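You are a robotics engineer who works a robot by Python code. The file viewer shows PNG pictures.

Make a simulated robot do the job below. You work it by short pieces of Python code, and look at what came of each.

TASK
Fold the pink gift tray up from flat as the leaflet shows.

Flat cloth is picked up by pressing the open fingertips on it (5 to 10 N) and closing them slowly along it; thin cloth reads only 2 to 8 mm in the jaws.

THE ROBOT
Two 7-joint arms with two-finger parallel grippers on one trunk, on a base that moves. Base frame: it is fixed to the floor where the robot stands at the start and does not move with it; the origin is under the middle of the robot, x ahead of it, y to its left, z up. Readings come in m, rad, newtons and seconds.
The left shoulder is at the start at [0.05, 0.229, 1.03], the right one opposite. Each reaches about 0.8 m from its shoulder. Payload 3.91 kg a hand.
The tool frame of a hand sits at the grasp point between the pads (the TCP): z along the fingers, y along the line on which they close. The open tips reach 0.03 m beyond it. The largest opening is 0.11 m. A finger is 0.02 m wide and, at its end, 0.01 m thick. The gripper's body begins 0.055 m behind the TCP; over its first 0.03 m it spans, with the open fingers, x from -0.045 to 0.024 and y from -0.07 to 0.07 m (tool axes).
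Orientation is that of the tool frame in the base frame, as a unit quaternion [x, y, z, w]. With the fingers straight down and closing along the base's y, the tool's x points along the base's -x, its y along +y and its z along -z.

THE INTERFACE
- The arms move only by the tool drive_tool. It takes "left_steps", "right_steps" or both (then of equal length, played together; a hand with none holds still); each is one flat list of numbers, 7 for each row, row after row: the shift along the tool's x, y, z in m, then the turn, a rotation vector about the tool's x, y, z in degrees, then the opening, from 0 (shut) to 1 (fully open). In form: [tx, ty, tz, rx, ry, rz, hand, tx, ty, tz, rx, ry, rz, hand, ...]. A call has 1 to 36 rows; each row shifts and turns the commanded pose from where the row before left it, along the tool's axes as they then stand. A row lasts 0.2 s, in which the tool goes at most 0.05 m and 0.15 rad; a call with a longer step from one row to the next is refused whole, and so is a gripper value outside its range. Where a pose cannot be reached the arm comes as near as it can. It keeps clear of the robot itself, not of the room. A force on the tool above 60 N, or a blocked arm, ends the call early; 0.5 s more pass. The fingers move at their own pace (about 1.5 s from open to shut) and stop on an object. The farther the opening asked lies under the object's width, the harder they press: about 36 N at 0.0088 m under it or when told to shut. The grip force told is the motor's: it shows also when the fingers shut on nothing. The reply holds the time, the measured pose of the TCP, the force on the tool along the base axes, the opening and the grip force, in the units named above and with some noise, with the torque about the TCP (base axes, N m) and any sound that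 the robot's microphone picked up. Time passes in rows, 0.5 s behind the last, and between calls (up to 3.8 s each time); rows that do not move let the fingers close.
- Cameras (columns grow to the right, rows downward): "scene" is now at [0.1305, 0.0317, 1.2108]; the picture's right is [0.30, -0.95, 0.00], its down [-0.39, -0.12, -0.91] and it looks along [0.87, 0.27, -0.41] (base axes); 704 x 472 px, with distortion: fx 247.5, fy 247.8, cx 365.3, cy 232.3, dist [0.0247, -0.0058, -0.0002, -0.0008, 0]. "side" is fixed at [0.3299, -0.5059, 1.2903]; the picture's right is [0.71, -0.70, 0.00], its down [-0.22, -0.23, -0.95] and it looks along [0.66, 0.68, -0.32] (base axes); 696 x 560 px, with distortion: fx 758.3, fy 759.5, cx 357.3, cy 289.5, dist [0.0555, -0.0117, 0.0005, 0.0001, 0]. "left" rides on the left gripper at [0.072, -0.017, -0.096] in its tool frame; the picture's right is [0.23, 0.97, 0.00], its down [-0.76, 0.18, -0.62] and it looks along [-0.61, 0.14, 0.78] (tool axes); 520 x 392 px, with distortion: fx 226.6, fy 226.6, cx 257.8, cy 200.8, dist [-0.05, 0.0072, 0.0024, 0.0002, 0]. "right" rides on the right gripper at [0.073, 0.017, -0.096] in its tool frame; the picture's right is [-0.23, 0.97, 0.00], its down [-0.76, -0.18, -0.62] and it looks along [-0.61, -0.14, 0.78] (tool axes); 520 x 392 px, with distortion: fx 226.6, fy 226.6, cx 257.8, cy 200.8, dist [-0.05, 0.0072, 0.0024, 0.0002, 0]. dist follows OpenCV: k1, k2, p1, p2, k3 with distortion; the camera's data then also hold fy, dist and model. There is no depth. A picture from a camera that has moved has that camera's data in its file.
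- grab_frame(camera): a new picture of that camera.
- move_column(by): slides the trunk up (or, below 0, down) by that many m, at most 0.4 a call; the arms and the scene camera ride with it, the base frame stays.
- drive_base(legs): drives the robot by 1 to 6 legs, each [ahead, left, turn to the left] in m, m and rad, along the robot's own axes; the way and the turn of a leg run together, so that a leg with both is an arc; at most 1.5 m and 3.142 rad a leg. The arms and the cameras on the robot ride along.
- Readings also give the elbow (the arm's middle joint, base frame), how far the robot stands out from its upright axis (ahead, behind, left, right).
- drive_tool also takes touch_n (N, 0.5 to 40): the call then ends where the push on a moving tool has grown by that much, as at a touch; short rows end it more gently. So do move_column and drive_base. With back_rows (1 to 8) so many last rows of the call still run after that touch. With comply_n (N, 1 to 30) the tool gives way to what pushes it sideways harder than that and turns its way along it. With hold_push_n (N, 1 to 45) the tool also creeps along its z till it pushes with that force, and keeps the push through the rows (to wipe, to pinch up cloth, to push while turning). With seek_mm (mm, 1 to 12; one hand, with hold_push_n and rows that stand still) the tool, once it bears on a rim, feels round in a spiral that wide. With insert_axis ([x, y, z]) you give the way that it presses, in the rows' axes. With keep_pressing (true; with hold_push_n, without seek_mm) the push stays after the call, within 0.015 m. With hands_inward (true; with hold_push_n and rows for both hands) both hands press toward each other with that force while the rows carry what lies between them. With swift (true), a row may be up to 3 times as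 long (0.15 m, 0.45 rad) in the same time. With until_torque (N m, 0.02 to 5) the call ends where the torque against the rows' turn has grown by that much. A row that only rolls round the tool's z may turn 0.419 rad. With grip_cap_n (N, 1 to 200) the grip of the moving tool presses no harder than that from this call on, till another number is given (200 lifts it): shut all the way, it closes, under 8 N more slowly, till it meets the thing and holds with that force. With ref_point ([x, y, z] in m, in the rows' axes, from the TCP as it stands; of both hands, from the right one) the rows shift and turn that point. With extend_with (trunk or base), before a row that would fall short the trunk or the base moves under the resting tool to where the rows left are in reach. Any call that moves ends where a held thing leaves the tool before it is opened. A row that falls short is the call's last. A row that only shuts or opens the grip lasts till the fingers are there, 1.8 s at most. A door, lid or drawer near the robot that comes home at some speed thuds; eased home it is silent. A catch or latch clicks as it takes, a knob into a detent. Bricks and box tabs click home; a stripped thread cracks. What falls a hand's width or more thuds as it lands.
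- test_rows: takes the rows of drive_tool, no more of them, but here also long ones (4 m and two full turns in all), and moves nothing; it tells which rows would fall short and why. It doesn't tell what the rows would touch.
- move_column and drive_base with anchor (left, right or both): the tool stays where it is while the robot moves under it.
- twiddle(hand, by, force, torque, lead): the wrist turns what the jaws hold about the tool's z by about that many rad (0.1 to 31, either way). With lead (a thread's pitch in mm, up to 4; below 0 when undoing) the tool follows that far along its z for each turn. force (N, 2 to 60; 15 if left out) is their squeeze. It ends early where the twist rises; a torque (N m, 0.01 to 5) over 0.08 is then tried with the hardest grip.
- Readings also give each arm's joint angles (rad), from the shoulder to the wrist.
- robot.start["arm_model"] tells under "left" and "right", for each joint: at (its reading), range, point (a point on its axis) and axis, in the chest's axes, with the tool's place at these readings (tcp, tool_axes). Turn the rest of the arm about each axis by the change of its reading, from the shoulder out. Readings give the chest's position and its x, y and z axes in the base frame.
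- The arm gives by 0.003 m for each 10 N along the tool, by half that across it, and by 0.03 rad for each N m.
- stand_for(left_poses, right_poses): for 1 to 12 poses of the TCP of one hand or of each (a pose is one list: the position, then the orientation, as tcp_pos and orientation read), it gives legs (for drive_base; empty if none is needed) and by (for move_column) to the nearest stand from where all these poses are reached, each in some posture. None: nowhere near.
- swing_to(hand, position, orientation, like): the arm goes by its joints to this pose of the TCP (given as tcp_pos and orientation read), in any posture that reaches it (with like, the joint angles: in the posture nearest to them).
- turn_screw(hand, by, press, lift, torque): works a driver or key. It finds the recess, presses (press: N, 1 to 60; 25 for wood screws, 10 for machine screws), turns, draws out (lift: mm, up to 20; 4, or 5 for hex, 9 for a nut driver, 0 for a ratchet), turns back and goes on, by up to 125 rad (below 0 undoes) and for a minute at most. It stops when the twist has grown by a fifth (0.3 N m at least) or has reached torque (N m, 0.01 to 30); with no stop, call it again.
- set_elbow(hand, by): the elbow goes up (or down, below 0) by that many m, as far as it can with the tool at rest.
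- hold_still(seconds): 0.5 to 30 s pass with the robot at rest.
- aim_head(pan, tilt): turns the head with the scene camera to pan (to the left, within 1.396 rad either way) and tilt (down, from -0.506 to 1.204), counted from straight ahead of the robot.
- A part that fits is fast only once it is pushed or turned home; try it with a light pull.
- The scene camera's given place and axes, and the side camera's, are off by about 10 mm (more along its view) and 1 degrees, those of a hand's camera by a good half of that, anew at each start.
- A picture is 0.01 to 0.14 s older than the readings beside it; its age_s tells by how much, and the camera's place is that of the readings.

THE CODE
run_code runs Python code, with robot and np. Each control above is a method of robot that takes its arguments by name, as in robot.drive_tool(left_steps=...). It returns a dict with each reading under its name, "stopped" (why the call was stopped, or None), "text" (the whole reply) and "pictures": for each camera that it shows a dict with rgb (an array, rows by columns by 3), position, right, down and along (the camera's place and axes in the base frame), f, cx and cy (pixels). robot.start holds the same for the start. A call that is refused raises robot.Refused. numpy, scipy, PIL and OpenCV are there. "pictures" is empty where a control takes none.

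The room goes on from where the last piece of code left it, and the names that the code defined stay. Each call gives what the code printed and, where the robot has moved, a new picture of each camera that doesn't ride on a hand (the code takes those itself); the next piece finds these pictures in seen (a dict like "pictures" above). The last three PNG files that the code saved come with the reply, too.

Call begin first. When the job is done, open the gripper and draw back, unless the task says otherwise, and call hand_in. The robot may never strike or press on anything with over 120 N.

Request:
begin()

```text
The code runs in /workdir/runs/start0.
t: 0.0
left_tcp_pos: [0.4401, 0.3517, 0.9961]
left_orientation: [0.0, 1.0, 0.0, 0.0]
left_contact_force: [-0.2, 0.3, 1.1]
left_ft_torque: [0.02, 0.03, 0.01]
left_grip_width: 0.1097
left_grasp_force: 0.1
left_joint angles: [-0.48, 2.264, 0.545, 1.674, 2.169, -1.471, 0.424]
left_elbow: [0.1604, 0.4612, 1.2057]
right_tcp_pos: [0.4775, -0.0613, 0.9767]
right_orientation: [0.001, 1.0, 0.0, 0.0]
right_contact_force: [-0.1, -0.1, 0.7]
right_ft_torque: [0.03, -0.01, 0.0]
right_grip_width: 0.1101
right_grasp_force: 0.0
right_joint angles: [1.632, 0.325, -1.215, 1.477, -1.546, 1.95, -1.974]
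right_elbow: [0.3511, -0.3075, 1.0522]
trunk travel left (down, up): [-0.25, 0.253]
robot x, y, heading: [-0.0007, -0.0005, 0.004]
stands out: [0.522, 0.295, 0.534, 0.379]
chest position: [-0.0002, 0.0006, 1.0291]
chest axes: [[1.0, 0.0, 0.0], [0.0, 1.0, 0.0], [0.0, 0.0, 1.0]]
head pan, tilt: [0.304, 0.424]
at 0 s; pictures: scene, side
```

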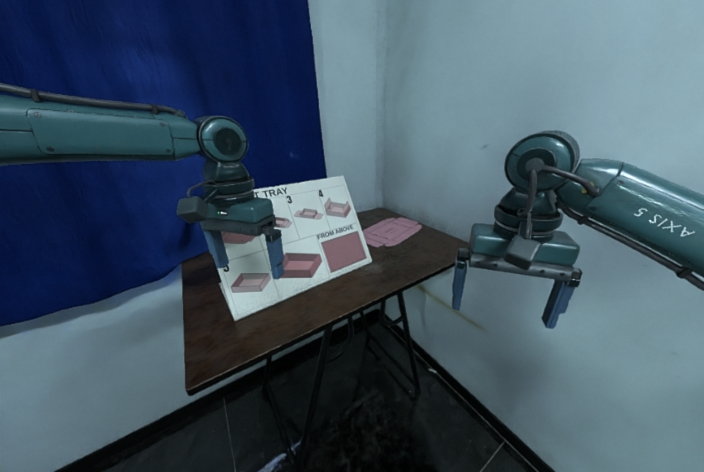

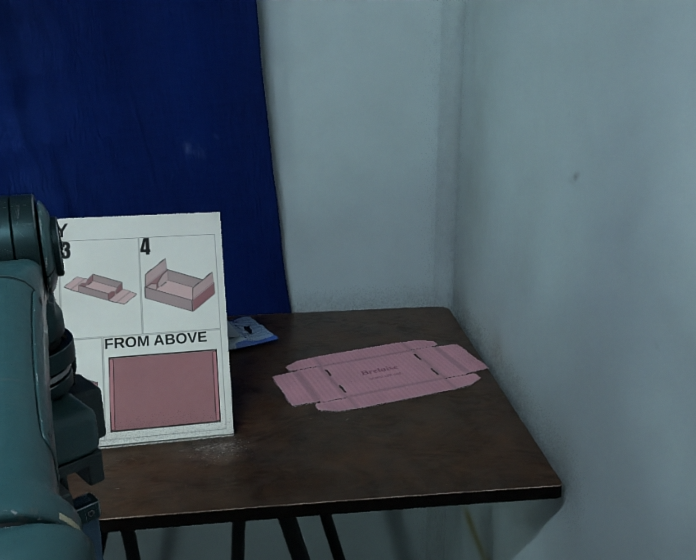

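```python
import numpy as np, cv2
from PIL import Image
print(robot.start.keys())
for k,v in robot.start.items():
    if k not in ('pictures','text'): print(k, v)
for c,p in robot.start['pictures'].items():
    print(c, {k:v for k,v in p.items() if k!='rgb'})
def save(img,name,box=None,s=1):
    if box is not None:
        img=img[box[1]:box[3],box[0]:box[2]]
    im=Image.fromarray(np.ascontiguousarray(img).astype(np.uint8))
    im=im.resize((int(im.width*s),int(im.height*s)),Image.LANCZOS)
    im.save(name)
P=robot.start['pictures']
save(P['side']['rgb'],'a.png',(40,190,520,460),3)
save(P['scene']['rgb'],'b.png',(170,160,480,400),4)
```

```text
dict_keys(['stopped', 'text', 't', 'left_tcp_pos', 'left_orientation', 'left_contact_force', 'left_ft_torque', 'left_grip_width', 'left_grasp_force', 'left_joint angles', 'left_elbow', 'right_tcp_pos', 'right_orientation', 'right_contact_force', 'right_ft_torque', 'right_grip_width', 'right_grasp_force', 'right_joint angles', 'right_elbow', 'trunk travel left (down, up)', 'robot x, y, heading', 'stands out', 'chest position', 'chest axes', 'head pan, tilt', 'pictures', 'arm_model'])
stopped None
t 0.0
left_tcp_pos [0.4401, 0.3517, 0.9961]
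left_orientation [0.0, 1.0, 0.0, 0.0]
left_contact_force [-0.2, 0.3, 1.1]
left_ft_torque [0.02, 0.03, 0.01]
left_grip_width 0.1097
left_grasp_force 0.1
left_joint angles [-0.48, 2.264, 0.545, 1.674, 2.169, -1.471, 0.424]
left_elbow [0.1604, 0.4612, 1.2057]
right_tcp_pos [0.4775, -0.0613, 0.9767]
right_orientation [0.001, 1.0, 0.0, 0.0]
right_contact_force [-0.1, -0.1, 0.7]
right_ft_torque [0.03, -0.01, 0.0]
right_grip_width 0.1101
right_grasp_force 0.0
right_joint angles [1.632, 0.325, -1.215, 1.477, -1.546, 1.95, -1.974]
right_elbow [0.3511, -0.3075, 1.0522]
trunk travel left (down, up) [-0.25, 0.253]
robot x, y, heading [-0.0007, -0.0005, 0.004]
stands out [0.522, 0.295, 0.534, 0.379]
chest position [-0.0002, 0.0006, 1.0291]
chest axes [[1.0, 0.0, 0.0], [0.0, 1.0, 0.0], [0.0, 0.0, 1.0]]
head pan, tilt [0.304, 0.424]
arm_model {'left': {'at': [-0.47927, 2.26456, 0.54402, 1.67412, 2.16927, -1.47131, 0.42394], 'range': [[-1.15192, 2.96706], [-0.40143, 2.56563], [-2.56563, 2.56563], [0.03491, 2.51327], [-2.86234, 2.86234], [-2.00713, 2.00713], [-3.00197, 3.00197]], 'point': [[0.05, 0.1646, 0.0], [0.05, 0.229, 0.0], [0.0774, 0.3005, 0.0528], [0.1603, 0.4607, 0.1751], [0.2552, 0.4361, 0.1767], [0.4403, 0.3528, 0.1563], [0.4402, 0.3527, 0.1013]], 'axis': [[0.0, -1.0, 0.0], [0.8873, 0.0, -0.4612], [-0.2949, -0.7688, -0.5674], [0.1559, 0.5471, -0.8224], [-0.9073, 0.4086, 0.0998], [-0.4106, -0.9118, 0.0005], [0.0007, 0.0003, 1.0]], 'slides': [False, False, False, False, False, False, False], 'tcp': [0.4401, 0.3527, -0.0337], 'tool_axes': [[-1.0, -0.0008, 0.0007], [-0.0008, 1.0, -0.0003], [-0.0007, -0.0003, -1.0]]}, 'right': {'at': [1.63136, 0.32463, -1.21562, 1.47707, -1.54601, 1.94901, -1.97379], 'range': [[-1.15192, 2.96706], [-0.40143, 2.56563], [-2.56563, 2.56563], [0.03491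, 2.51327], [-2.86234, 2.86234], [-2.00713, 2.00713], [-3.00197, 3.00197]], 'point': [[0.05, -0.1646, 0.0], [0.05, -0.229, 0.0], [0.138, -0.2587, 0.0053], [0.3488, -0.3101, 0.0251], [0.4021, -0.236, 0.061], [0.4765, -0.0616, 0.1363], [0.4765, -0.0616, 0.0813]], 'axis': [[0.0, -1.0, 0.0], [0.0606, 0.0, -0.9982], [0.9461, -0.3189, 0.0574], [-0.1675, -0.3296, 0.9291], [0.3646, 0.8549, 0.369], [-0.9198, 0.3923, 0.0], [-0.0001, -0.0002, -1.0]], 'slides': [False, False, False, False, False, False, False], 'tcp': [0.4765, -0.0617, -0.0537], 'tool_axes': [[-1.0, 0.0002, 0.0001], [0.0002, 1.0, -0.0002], [-0.0001, -0.0002, -1.0]]}}
scene {'position': array([0.1305, 0.0317, 1.2108]), 'right': array([ 0.299 , -0.9543,  0.    ]), 'down': array([-0.3929, -0.1231, -0.9113]), 'along': array([ 0.8696,  0.2725, -0.4117]), 'f': 247.5, 'cx': 365.3, 'cy': 232.3, 'fy': 247.8, 'dist': array([ 0.0247, -0.0058, -0.0002, -0.0008,  0.    ]), 'model': 'radial', 'age_s': 0.046}
right {'position': array([ 0.4027, -0.044 ,  1.073 ]), 'right': array([ 2.276e-01,  9.738e-01, -4.000e-04]), 'down': array([ 0.7619, -0.1778,  0.6228]), 'along': array([ 0.6064, -0.142 , -0.7824]), 'f': 226.6, 'cx': 257.8, 'cy': 200.8, 'fy': 226.6, 'dist': array([-0.05  ,  0.0072,  0.0024,  0.0002,  0.    ]), 'model': 'radial', 'age_s': 0.036}
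left {'position': array([0.3685, 0.3355, 1.092 ]), 'right': array([-2.278e-01,  9.738e-01,  2.000e-04]), 'down': array([0.7625, 0.1783, 0.6219]), 'along': array([ 0.6056,  0.1417, -0.7831]), 'f': 226.6, 'cx': 257.8, 'cy': 200.8, 'fy': 226.6, 'dist': array([-0.05  ,  0.0072,  0.0024,  0.0002,  0.    ]), 'model': 'radial', 'age_s': 0.053}
side {'position': array([ 0.3299, -0.5059,  1.2903]), 'right': array([ 0.7149, -0.6992,  0.    ]), 'down': array([-0.2221, -0.2271, -0.9482]), 'along': array([ 0.663 ,  0.6779, -0.3177]), 'f': 758.3, 'cx': 357.3, 'cy': 289.5, 'fy': 759.5, 'dist': array([ 0.0555, -0.0117,  0.0005,  0.0001,  0.    ]), 'model': 'radial', 'age_s': 0.054}
at 0 s; pictures: a.png, b.png
```

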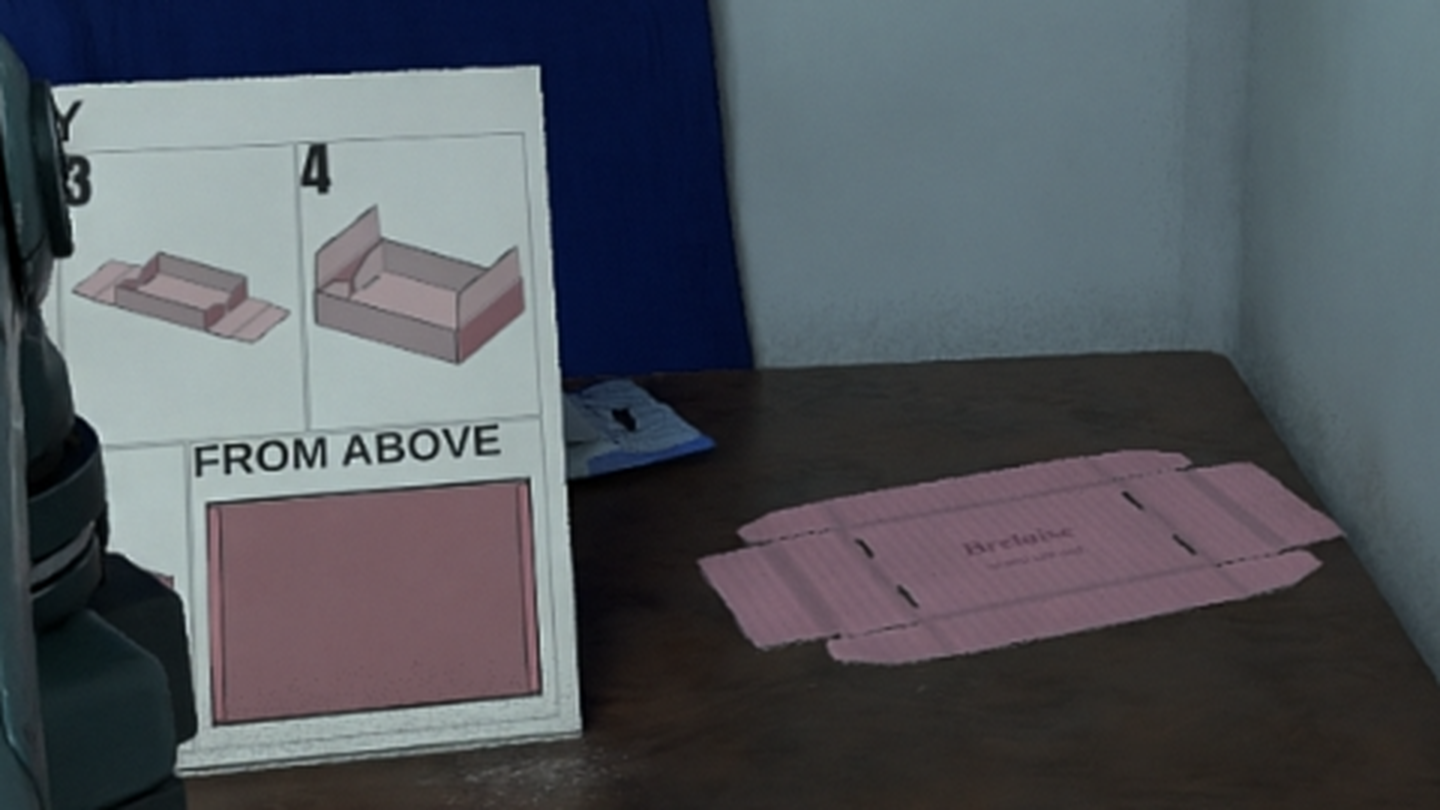

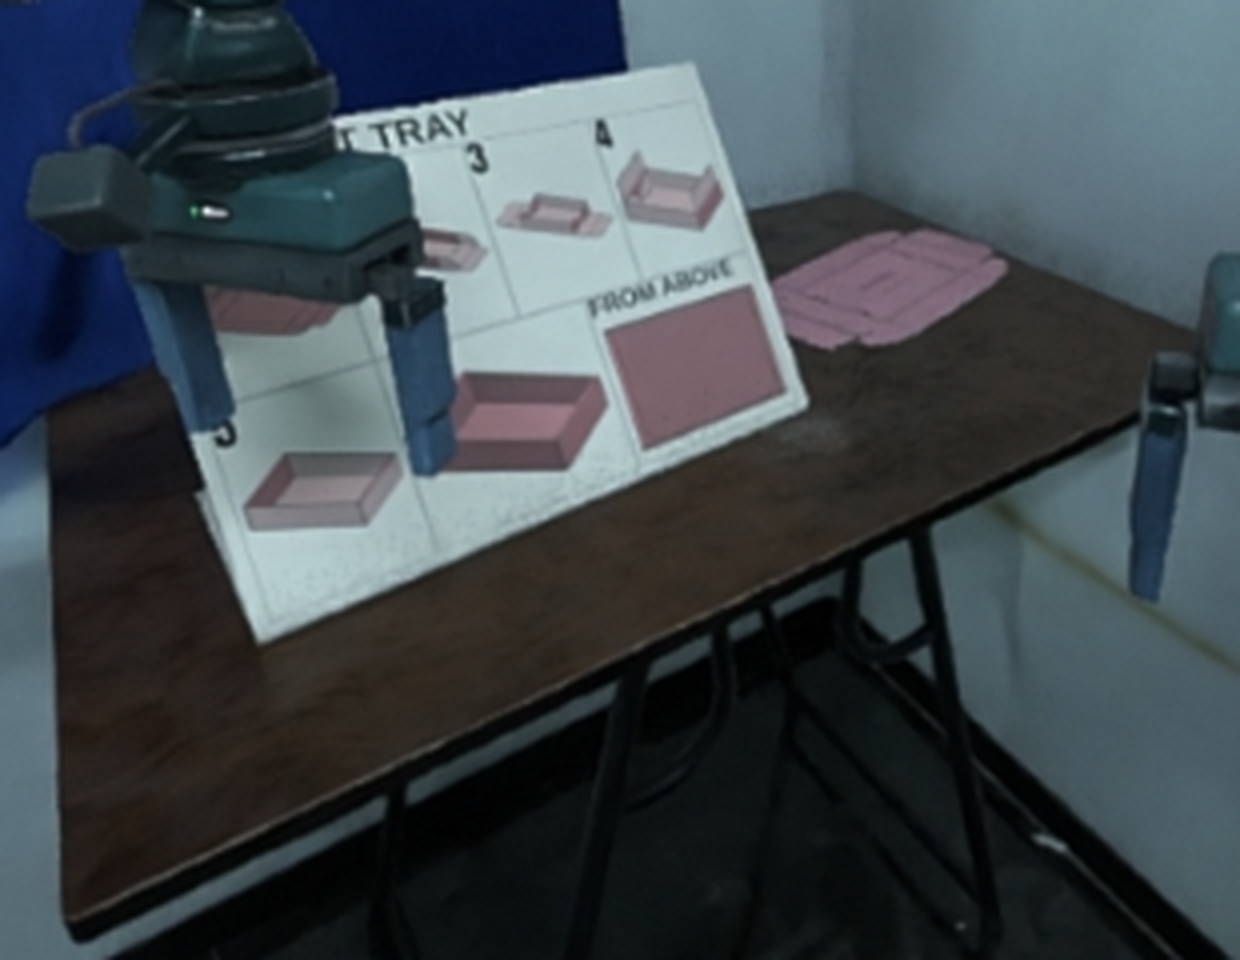

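```python
from scipy.spatial.transform import Rotation as Rot
np.set_printoptions(precision=4,suppress=True,linewidth=160)
def Kof(p): return np.array([[p['f'],0,p['cx']],[0,p.get('fy',p['f']),p['cy']],[0,0,1.]])
def Rof(p): return np.array([p['right'],p['down'],p['along']],float)
def ray(p,uv):
    u=cv2.undistortPoints(np.array(uv,float).reshape(-1,1,2),Kof(p),np.array(p['dist'],float)).reshape(-1,2)
    d=np.c_[u,np.ones(len(u))]@Rof(p)
    d/=np.linalg.norm(d,axis=1,keepdims=True)
    return d if np.ndim(uv)>1 else d[0]
def proj(p,X):
    X=np.array(X,float); Xc=(X.reshape(-1,3)-p['position'])@Rof(p).T
    uv,_=cv2.projectPoints(Xc,np.zeros(3),np.zeros(3),Kof(p),np.array(p['dist'],float))
    uv=uv.reshape(-1,2)
    return uv if X.ndim>1 else uv[0]
def onz(p,uv,z):
    d=ray(p,uv); o=np.array(p['position'])
    t=(z-o[2])/d[...,2]
    return o+d*t[...,None]
def tri(obs):
    A=np.zeros((3,3));b=np.zeros(3)
    for p,uv in obs:
        d=ray(p,uv);M=np.eye(3)-np.outer(d,d);A+=M;b+=M@p['position']
    X=np.linalg.solve(A,b)
    return X,[round(float(np.linalg.norm(np.cross(X-p['position'],ray(p,uv)))),4) for p,uv in obs]
S=P['side'];C=P['scene']
def a(u,v): return (40+u/3,190+v/3)
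def b(u,v): return (170+u/4,160+v/4)
print('far right corner',tri([(S,a(1220,352)),(C,b(848,190))]))
print('leaflet br',tri([(S,a(581,735)),(C,b(808,408))]))
print('leaflet tr',tri([(S,a(540,67)),(C,b(692,64))]))
print('blank centre',tri([(S,a(1025,550)),(C,b(887,283))]))
print('blank near-left ear',tri([(S,a(835,655)),(C,b(870,345))]))
save(P['left']['rgb'],'a.png',None,2)
save(P['right']['rgb'],'b.png',None,2)
```

```text
far right corner (array([1.38  , 0.3299, 0.7942]), [0.014, 0.014])
leaflet br (array([0.8199, 0.2256, 0.7913]), [0.0112, 0.0112])
leaflet tr (array([0.9087, 0.3552, 1.0496]), [0.0099, 0.0099])
blank centre (array([1.0839, 0.2142, 0.7954]), [0.0119, 0.0119])
blank near-left ear (array([0.9441, 0.201 , 0.7927]), [0.0116, 0.0116])
at 0 s; pictures: a.png, b.png
```

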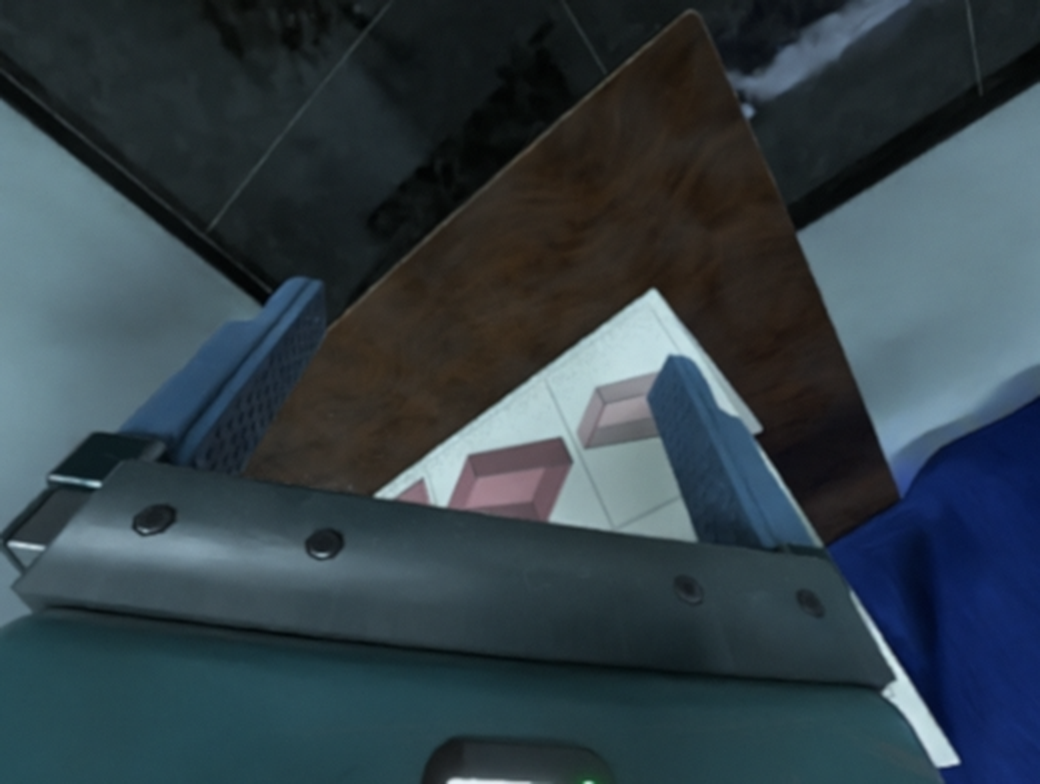

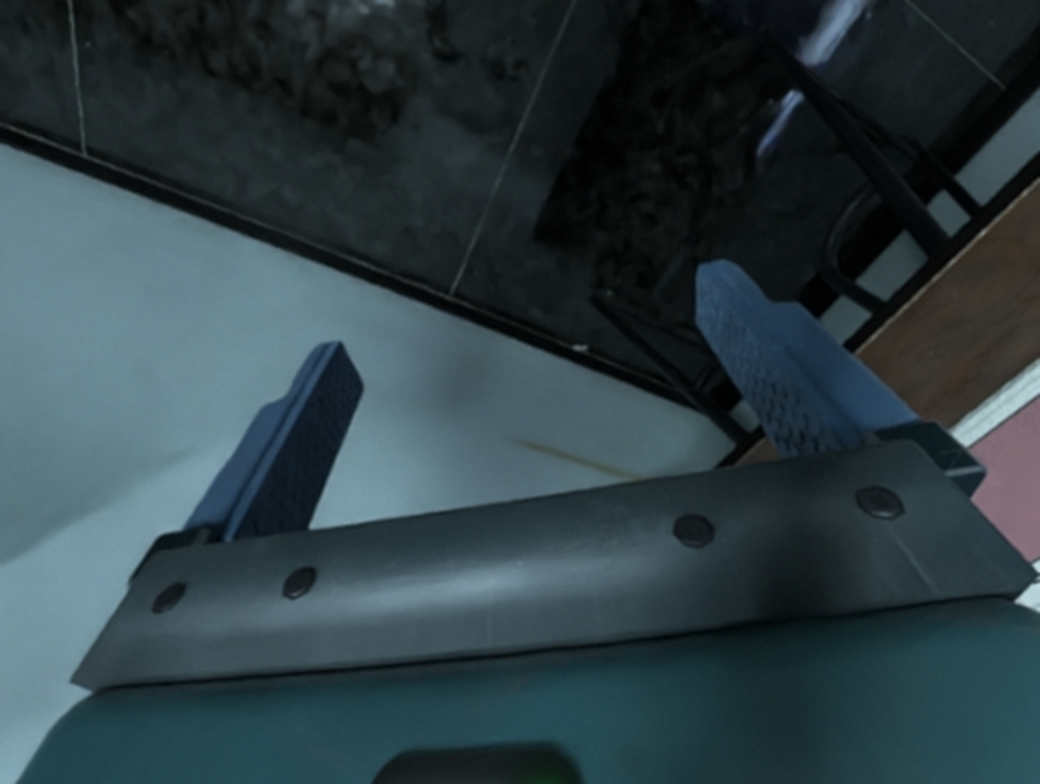

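```python
def ortho(p,z,x0,x1,y0,y1,res=0.002,grid=0.1):
    # picture: up = +x, left = +y
    xs=np.arange(x1,x0,-res);ys=np.arange(y1,y0,-res)
    X,Y=np.meshgrid(xs,ys,indexing='ij')
    W=np.stack([X,Y,np.full_like(X,z)],-1).reshape(-1,3)
    Xc=(W-p['position'])@Rof(p).T
    x=Xc[:,0]/Xc[:,2];y=Xc[:,1]/Xc[:,2];r2=x*x+y*y
    k1,k2,p1,p2,k3=p['dist']
    f=1+k1*r2+k2*r2*r2
    xd=x*f+2*p1*x*y+p2*(r2+2*x*x);yd=y*f+p1*(r2+2*y*y)+2*p2*x*y
    u=xd*p['f']+p['cx'];v=yd*p['fy']+p['cy']
    bad=(Xc[:,2]<=0.01)|(r2>4);u[bad]=-10
    img=cv2.remap(np.ascontiguousarray(p['rgb']).astype(np.uint8),u.reshape(X.shape).astype(np.float32),v.reshape(X.shape).astype(np.float32),cv2.INTER_CUBIC)
    if grid:
        for gx in np.arange(np.ceil(x0/grid)*grid,x1,grid):
            r=int(round((x1-gx)/res));cv2.line(img,(0,r),(12,r),(255,255,0),1);cv2.putText(img,'%.2f'%gx,(14,r+4),0,0.4,(255,255,0),1)
            for gy in np.arange(np.ceil(y0/grid)*grid,y1,grid):
                c=int(round((y1-gy)/res));cv2.drawMarker(img,(c,r),(255,255,0),cv2.MARKER_CROSS,5,1)
        for gy in np.arange(np.ceil(y0/grid)*grid,y1,grid):
            c=int(round((y1-gy)/res));cv2.putText(img,'%.2f'%gy,(c-15,12),0,0.4,(255,255,0),1)
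    return img
o1=ortho(S,0.793,0.2,1.6,-0.4,1.1);o2=ortho(C,0.793,0.2,1.6,-0.4,1.1)
save(np.hstack([o1,o2]),'a.png')
print('floor/wall',onz(C,[(384,322),(450,378),(520,440),(555,468),(300,362),(100,445)],0.0))
print('table',onz(C,[(187,392),(182,262),(381,207),(455,262)],0.793), onz(S,[(562,487),(447,308),(100,518)],0.793))
```

```text
floor/wall [[ 1.3572  0.2869  0.    ]
 [ 1.0837 -0.1265  0.    ]
 [ 0.8911 -0.4012  0.    ]
 [ 0.8303 -0.5053  0.    ]
 [ 0.9341  0.6585  0.    ]
 [ 0.3671  1.2328  0.    ]]
table [[ 0.3036  0.399   0.793 ]
 [ 0.6166  0.7998  0.793 ]
 [ 1.348   0.3261  0.793 ]
 [ 0.8774 -0.0383  0.793 ]] [[ 1.0349 -0.1238  0.793 ]
 [ 1.4129  0.3547  0.793 ]
 [ 0.6259  0.1947  0.793 ]]
at 0 s; pictures: a.png
```

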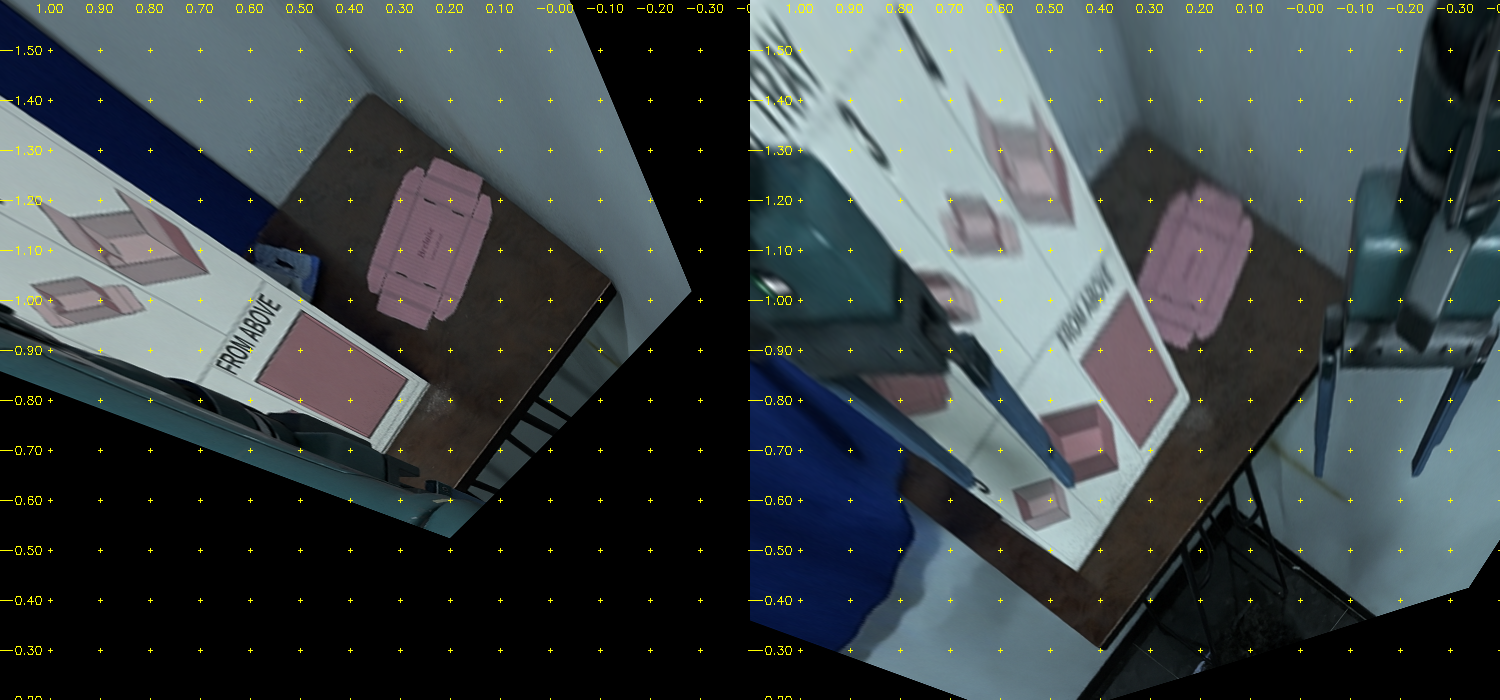

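```python
ims=[]
for pan,tilt in [(-1.2,0.5),(-0.4,0.9),(1.2,0.5),(0.6,1.1)]:
    r=robot.aim_head(pan=pan,tilt=tilt)
    p=robot.grab_frame(camera='scene')['pictures']['scene']
    ims.append(p)
save(np.vstack([np.hstack([ims[0]['rgb'],ims[1]['rgb']]),np.hstack([ims[2]['rgb'],ims[3]['rgb']])]),'a.png')
r=robot.aim_head(pan=0.55,tilt=0.45)
print(r['text'])
print(r.keys())
```

```text
t: 8.4
left_tcp_pos: [0.4401, 0.3517, 0.9961]
left_orientation: [0.0, 1.0, 0.0, 0.0]
left_contact_force: [-0.4, 0.1, 0.0]
left_ft_torque: [0.02, 0.03, 0.02]
left_grip_width: 0.1097
left_grasp_force: 0.0
left_joint angles: [-0.48, 2.265, 0.545, 1.674, 2.169, -1.471, 0.424]
left_elbow: [0.1604, 0.4612, 1.2057]
right_tcp_pos: [0.4775, -0.0613, 0.9767]
right_orientation: [0.001, 1.0, 0.0, 0.0]
right_contact_force: [0.0, 0.4, -0.7]
right_ft_torque: [0.02, 0.03, -0.01]
right_grip_width: 0.1101
right_grasp_force: 0.0
right_joint angles: [1.632, 0.325, -1.215, 1.477, -1.546, 1.95, -1.974]
right_elbow: [0.3511, -0.3075, 1.0522]
trunk travel left (down, up): [-0.25, 0.253]
robot x, y, heading: [-0.0007, -0.0005, 0.004]
stands out: [0.522, 0.295, 0.534, 0.379]
chest position: [-0.0002, 0.0006, 1.0291]
chest axes: [[1.0, 0.0, 0.0], [0.0, 1.0, 0.0], [0.0, 0.0, 1.0]]
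head pan, tilt: [0.548, 0.452]
dict_keys(['stopped', 'text', 't', 'left_tcp_pos', 'left_orientation', 'left_contact_force', 'left_ft_torque', 'left_grip_width', 'left_grasp_force', 'left_joint angles', 'left_elbow', 'right_tcp_pos', 'right_orientation', 'right_contact_force', 'right_ft_torque', 'right_grip_width', 'right_grasp_force', 'right_joint angles', 'right_elbow', 'trunk travel left (down, up)', 'robot x, y, heading', 'stands out', 'chest position', 'chest axes', 'head pan, tilt', 'pictures'])
at 8 s; pictures: scene, side, a.png
```

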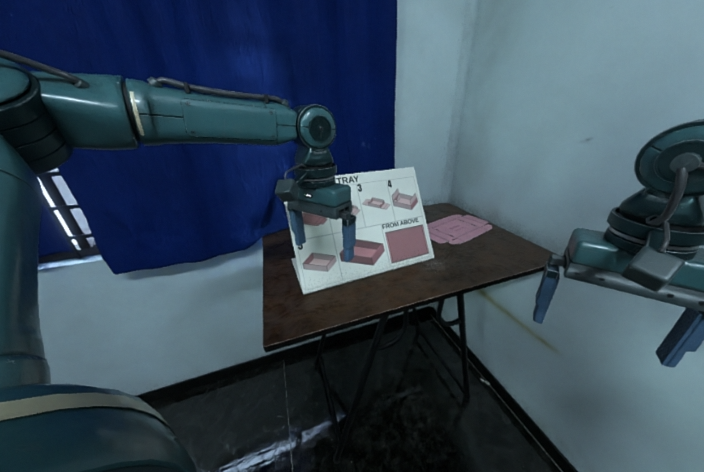

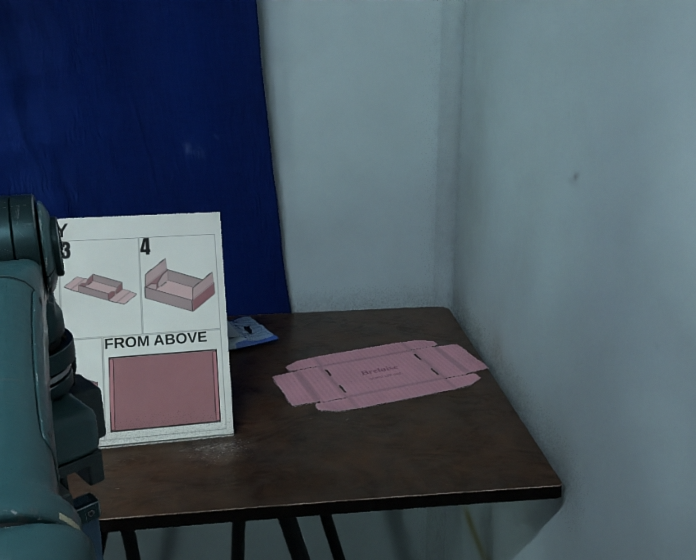

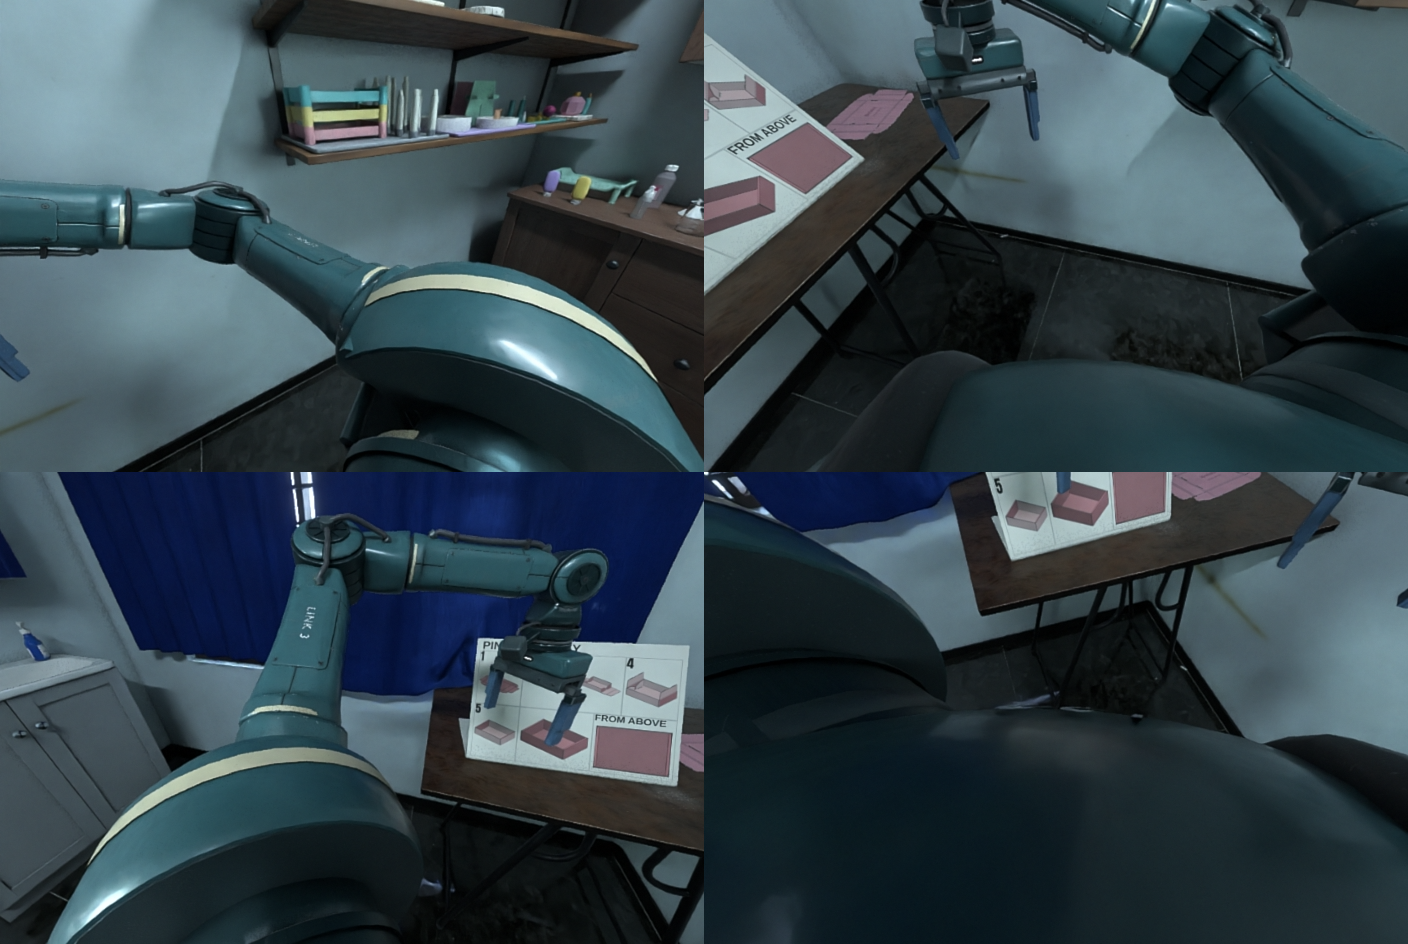

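```python
ST={'r':r}
def upd(r):
    ST['r']=r; return r
def pose(h):
    r=ST['r']; return np.array(r[h+'_tcp_pos'],float), Rot.from_quat(r[h+'_orientation'])
GR={'left':1.0,'right':1.0}
def rows_between(p0,R0,p1,R1,g,n):
    out=[];dR=(R0.inv()*R1).as_rotvec()/n
    Rk=R0
    for k in range(n):
        d=Rk.inv().apply((p1-p0)/n)
        out.append(list(d)+list(np.degrees(dR))+[g])
        Rk=Rk*Rot.from_rotvec(dR)
    return out
def nrows(p0,R0,p1,R1,step,astep):
    return max(1,int(np.ceil(np.linalg.norm(p1-p0)/step-1e-9)),int(np.ceil((R0.inv()*R1).magnitude()/astep-1e-9)))
def mkrows(h,wps,step=0.03,astep=0.12):
    p0,R0=pose(h);g=GR[h];rows=[]
    for w in wps:
        p1=p0 if w[0] is None else np.array(w[0],float)
        R1=R0 if len(w)<2 or w[1] is None else w[1]
        if len(w)>2 and w[2] is not None: g=w[2]
        n=w[3] if len(w)>3 else nrows(p0,R0,p1,R1,step,astep)
        rows+=rows_between(p0,R0,p1,R1,g,n);p0,R0=p1,R1
    return rows,g
def flat(rows): return [float(x) for r_ in rows for x in r_]
def brief(r,hs=('left','right')):
    for h in hs:
        print(h,'p',np.array(r[h+'_tcp_pos']),'q',np.array(r[h+'_orientation']),'F',r[h+'_contact_force'],'w',r[h+'_grip_width'],'gf',r[h+'_grasp_force'],'elb',r[h+'_elbow'])
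    extra=[l for l in r['text'].split('\n') if not any(l.startswith(k) for k in ('t:','left_','right_','trunk travel','robot x','stands out','chest','head pan'))]
    print('t',r['t'],'stopped',r['stopped'],extra)
def go(h,wps,step=0.03,astep=0.12,quiet=False,**kw):
    rows,g=mkrows(h,wps,step,astep)
    for i in range(0,len(rows),36):
        r=upd(robot.drive_tool(**{h+'_steps':flat(rows[i:i+36])},**kw))
        if r['stopped']: break
    GR[h]=g
    if not quiet: brief(r,(h,))
    return r
def test(h,wps,step=0.03,astep=0.12):
    rows,g=mkrows(h,wps,step,astep)
    r=robot.test_rows(**{h+'_steps':flat(rows[:36])}); print(r['text']); return r
def grab(c): return robot.grab_frame(camera=c)['pictures'][c]
test('right',[((0.30,-0.27,0.80),)])
test('left',[((0.22,0.46,1.05),)])
```

```text
every row is in reach
every row is in reach
at 8 s; pictures: scene, side
```

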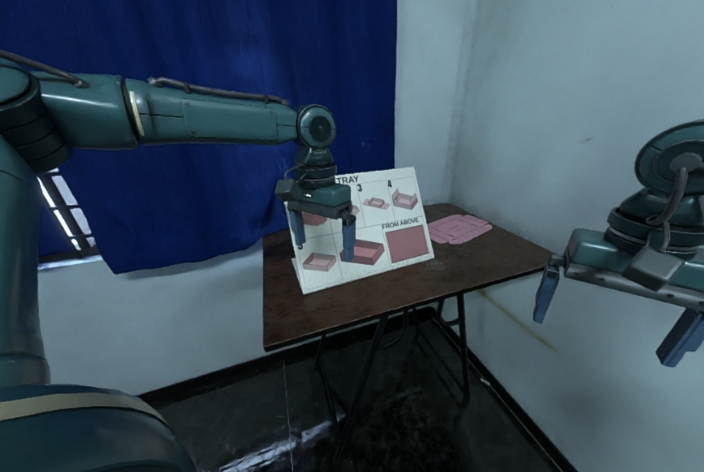

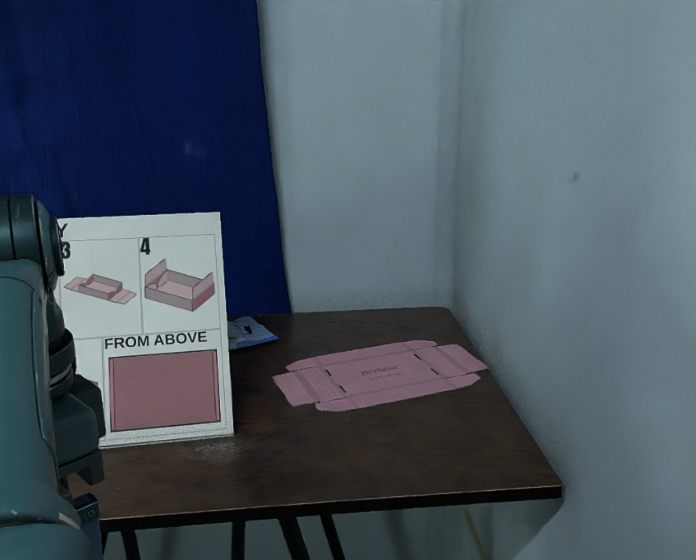

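```python
go('right',[((0.32,-0.25,0.80),)])
go('left',[((0.22,0.46,1.05),)])
s=grab('side');c=grab('scene')
save(s['rgb'],'a.png',(0,200,260,470),4)
save(c['rgb'],'b.png',(270,155,450,305),7)
```

```text
right p [ 0.3185 -0.2491  0.7982] q [0.001 1.    0.    0.   ] F [-0.3, 0.5, -0.6] w 0.1101 gf 0.0 elb [0.1737, -0.5133, 1.0111]
t 11.1 stopped None ["right joints allow a turn about the tool's z of: [4.887, -0.873]"]
left p [0.2213 0.4616 1.0522] q [ 0.     1.    -0.001  0.   ] F [0.4, -0.5, -0.3] w 0.1097 gf 0.1 elb [-0.0688, 0.4845, 1.1602]
t 13.4 stopped None ["left joints allow a turn about the tool's z of: [3.142, -3.142]"]
at 13 s; pictures: scene, side, a.png, b.png
```

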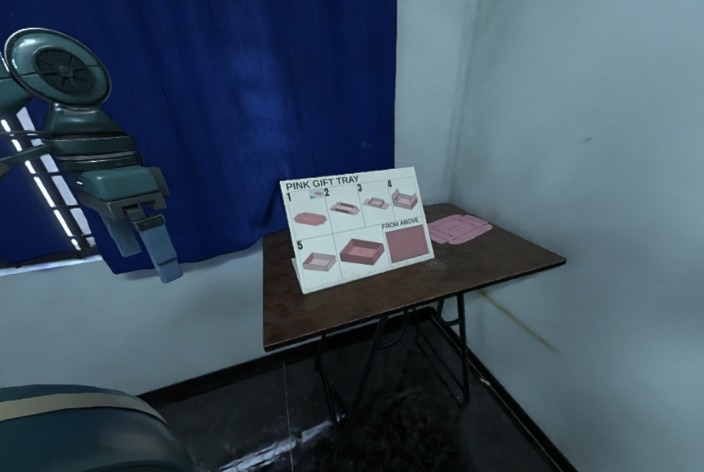

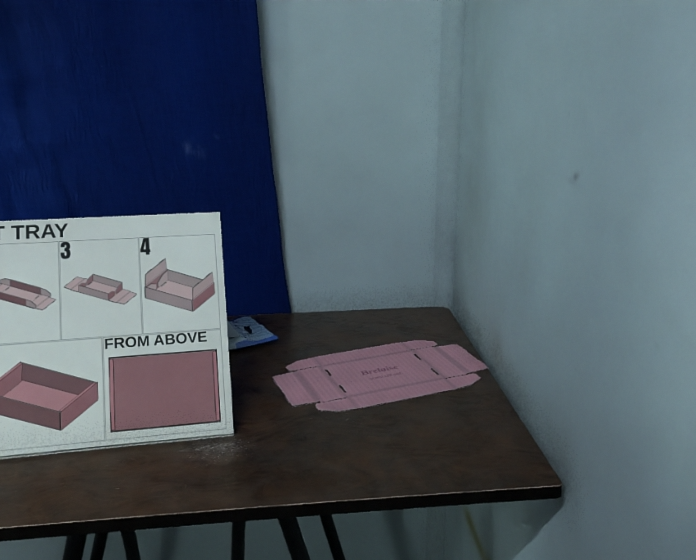

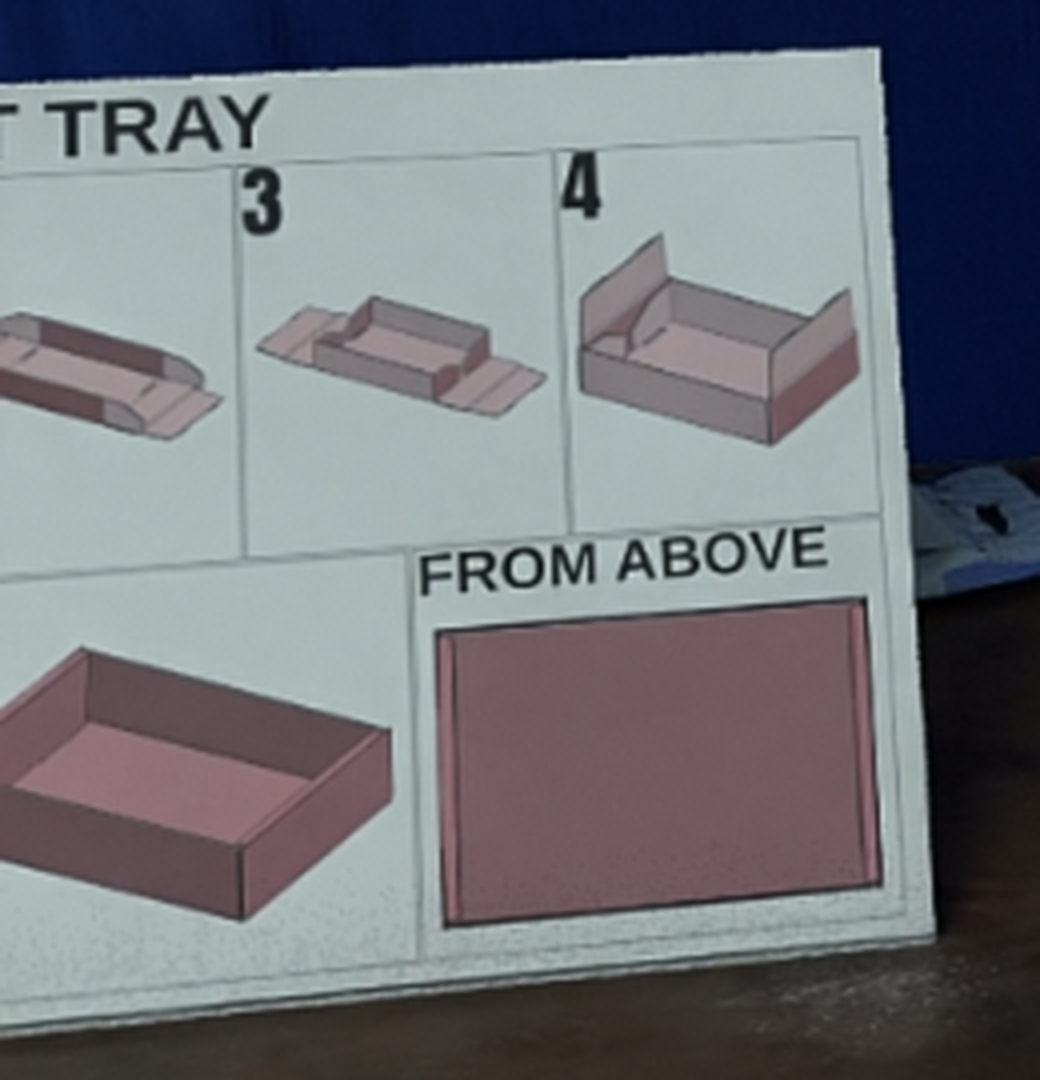

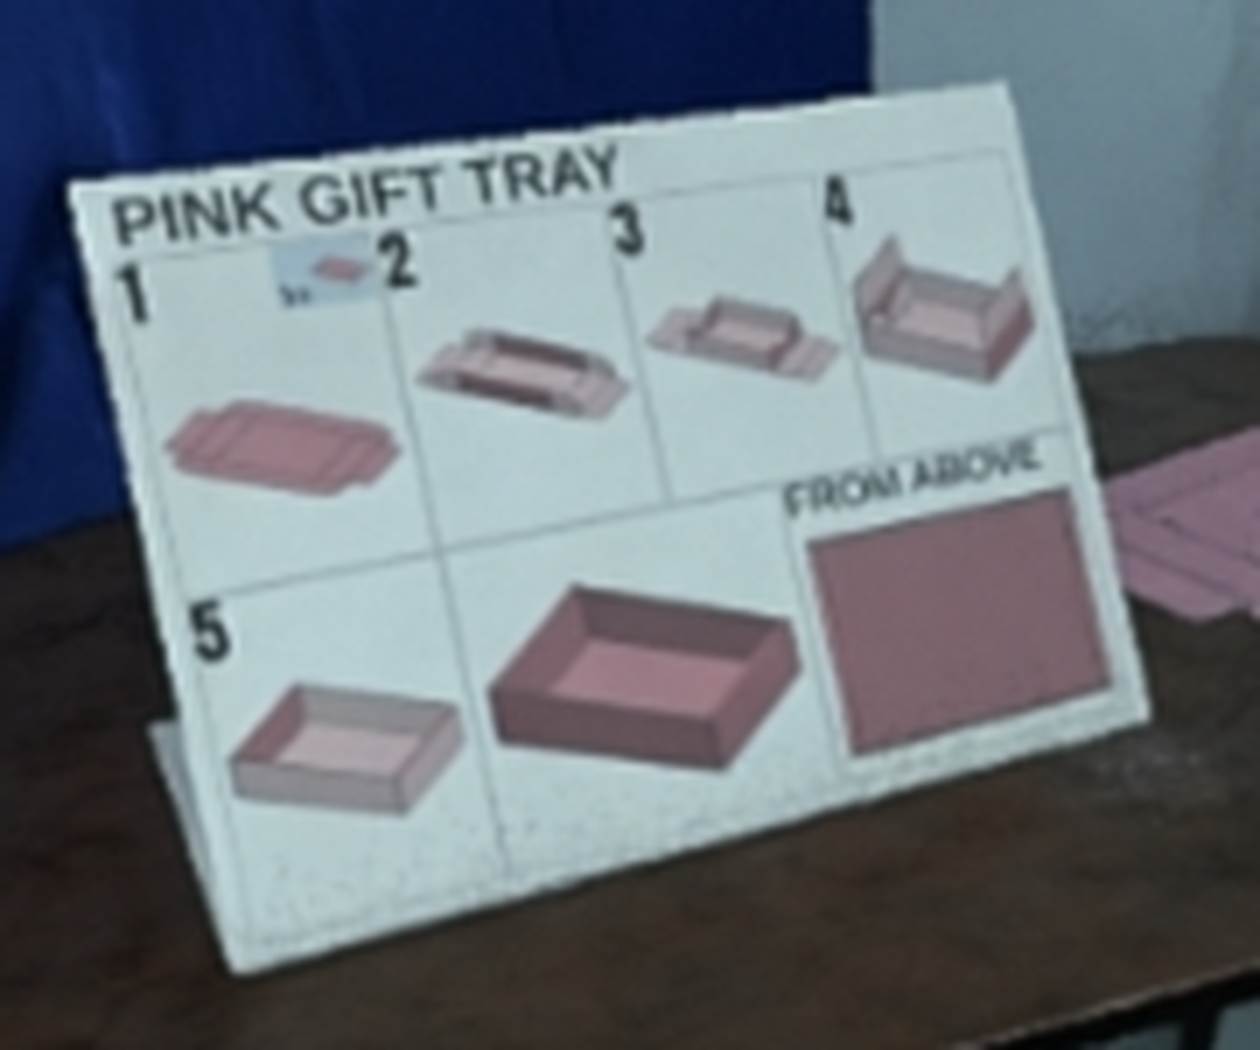

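```python
AM=robot.start['arm_model']
def fk(h,q):
    m=AM[h];R=np.eye(3);t=np.zeros(3);pts=[]
    for i in range(7):
        a=np.array(m['axis'][i]);a=a/np.linalg.norm(a);p=np.array(m['point'][i])
        pts.append(R@p+t)
        Ri=Rot.from_rotvec(a*(q[i]-m['at'][i])).as_matrix()
        t=t+R@(p-Ri@p);R=R@Ri
    T=np.array(m['tool_axes']).T
    return R@np.array(m['tcp'])+t,R@T,np.array(pts)
def chest(r=None):
    r=r or ST['r'];return np.array(r['chest position']),np.array(r['chest axes']).T
for h in ('left','right'):
    p,Rm,pts=fk(h,ST['r'][h+'_joint angles']);c0,Rc=chest()
    print(h,c0+Rc@p,ST['r'][h+'_tcp_pos'],(pts@Rc.T+c0)[3],ST['r'][h+'_elbow']);print(Rm)
print(ST['r']['stands out'])
C2=seen['scene'];S2=seen['side']
save(C2['rgb'],'a.png',(240,180,600,420),4)
save(ims[1]['rgb'],'b.png',None,2)
```

```text
left [0.2209 0.4614 1.0499] [0.2213, 0.4616, 1.0522] [-0.0683  0.4836  1.1601] [-0.0688, 0.4845, 1.1602]
[[-1.     -0.0007  0.0012]
 [-0.0007  1.     -0.0024]
 [-0.0012 -0.0024 -1.    ]]
right [ 0.319  -0.2501  0.797 ] [0.3188, -0.249, 0.7983] [ 0.1752 -0.5131  1.0074] [0.175, -0.5142, 1.0062]
[[-1.      0.001  -0.0016]
 [ 0.001   1.     -0.    ]
 [ 0.0016 -0.     -1.    ]]
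[0.364, 0.295, 0.549, 0.571]
at 13 s; pictures: a.png, b.png
```

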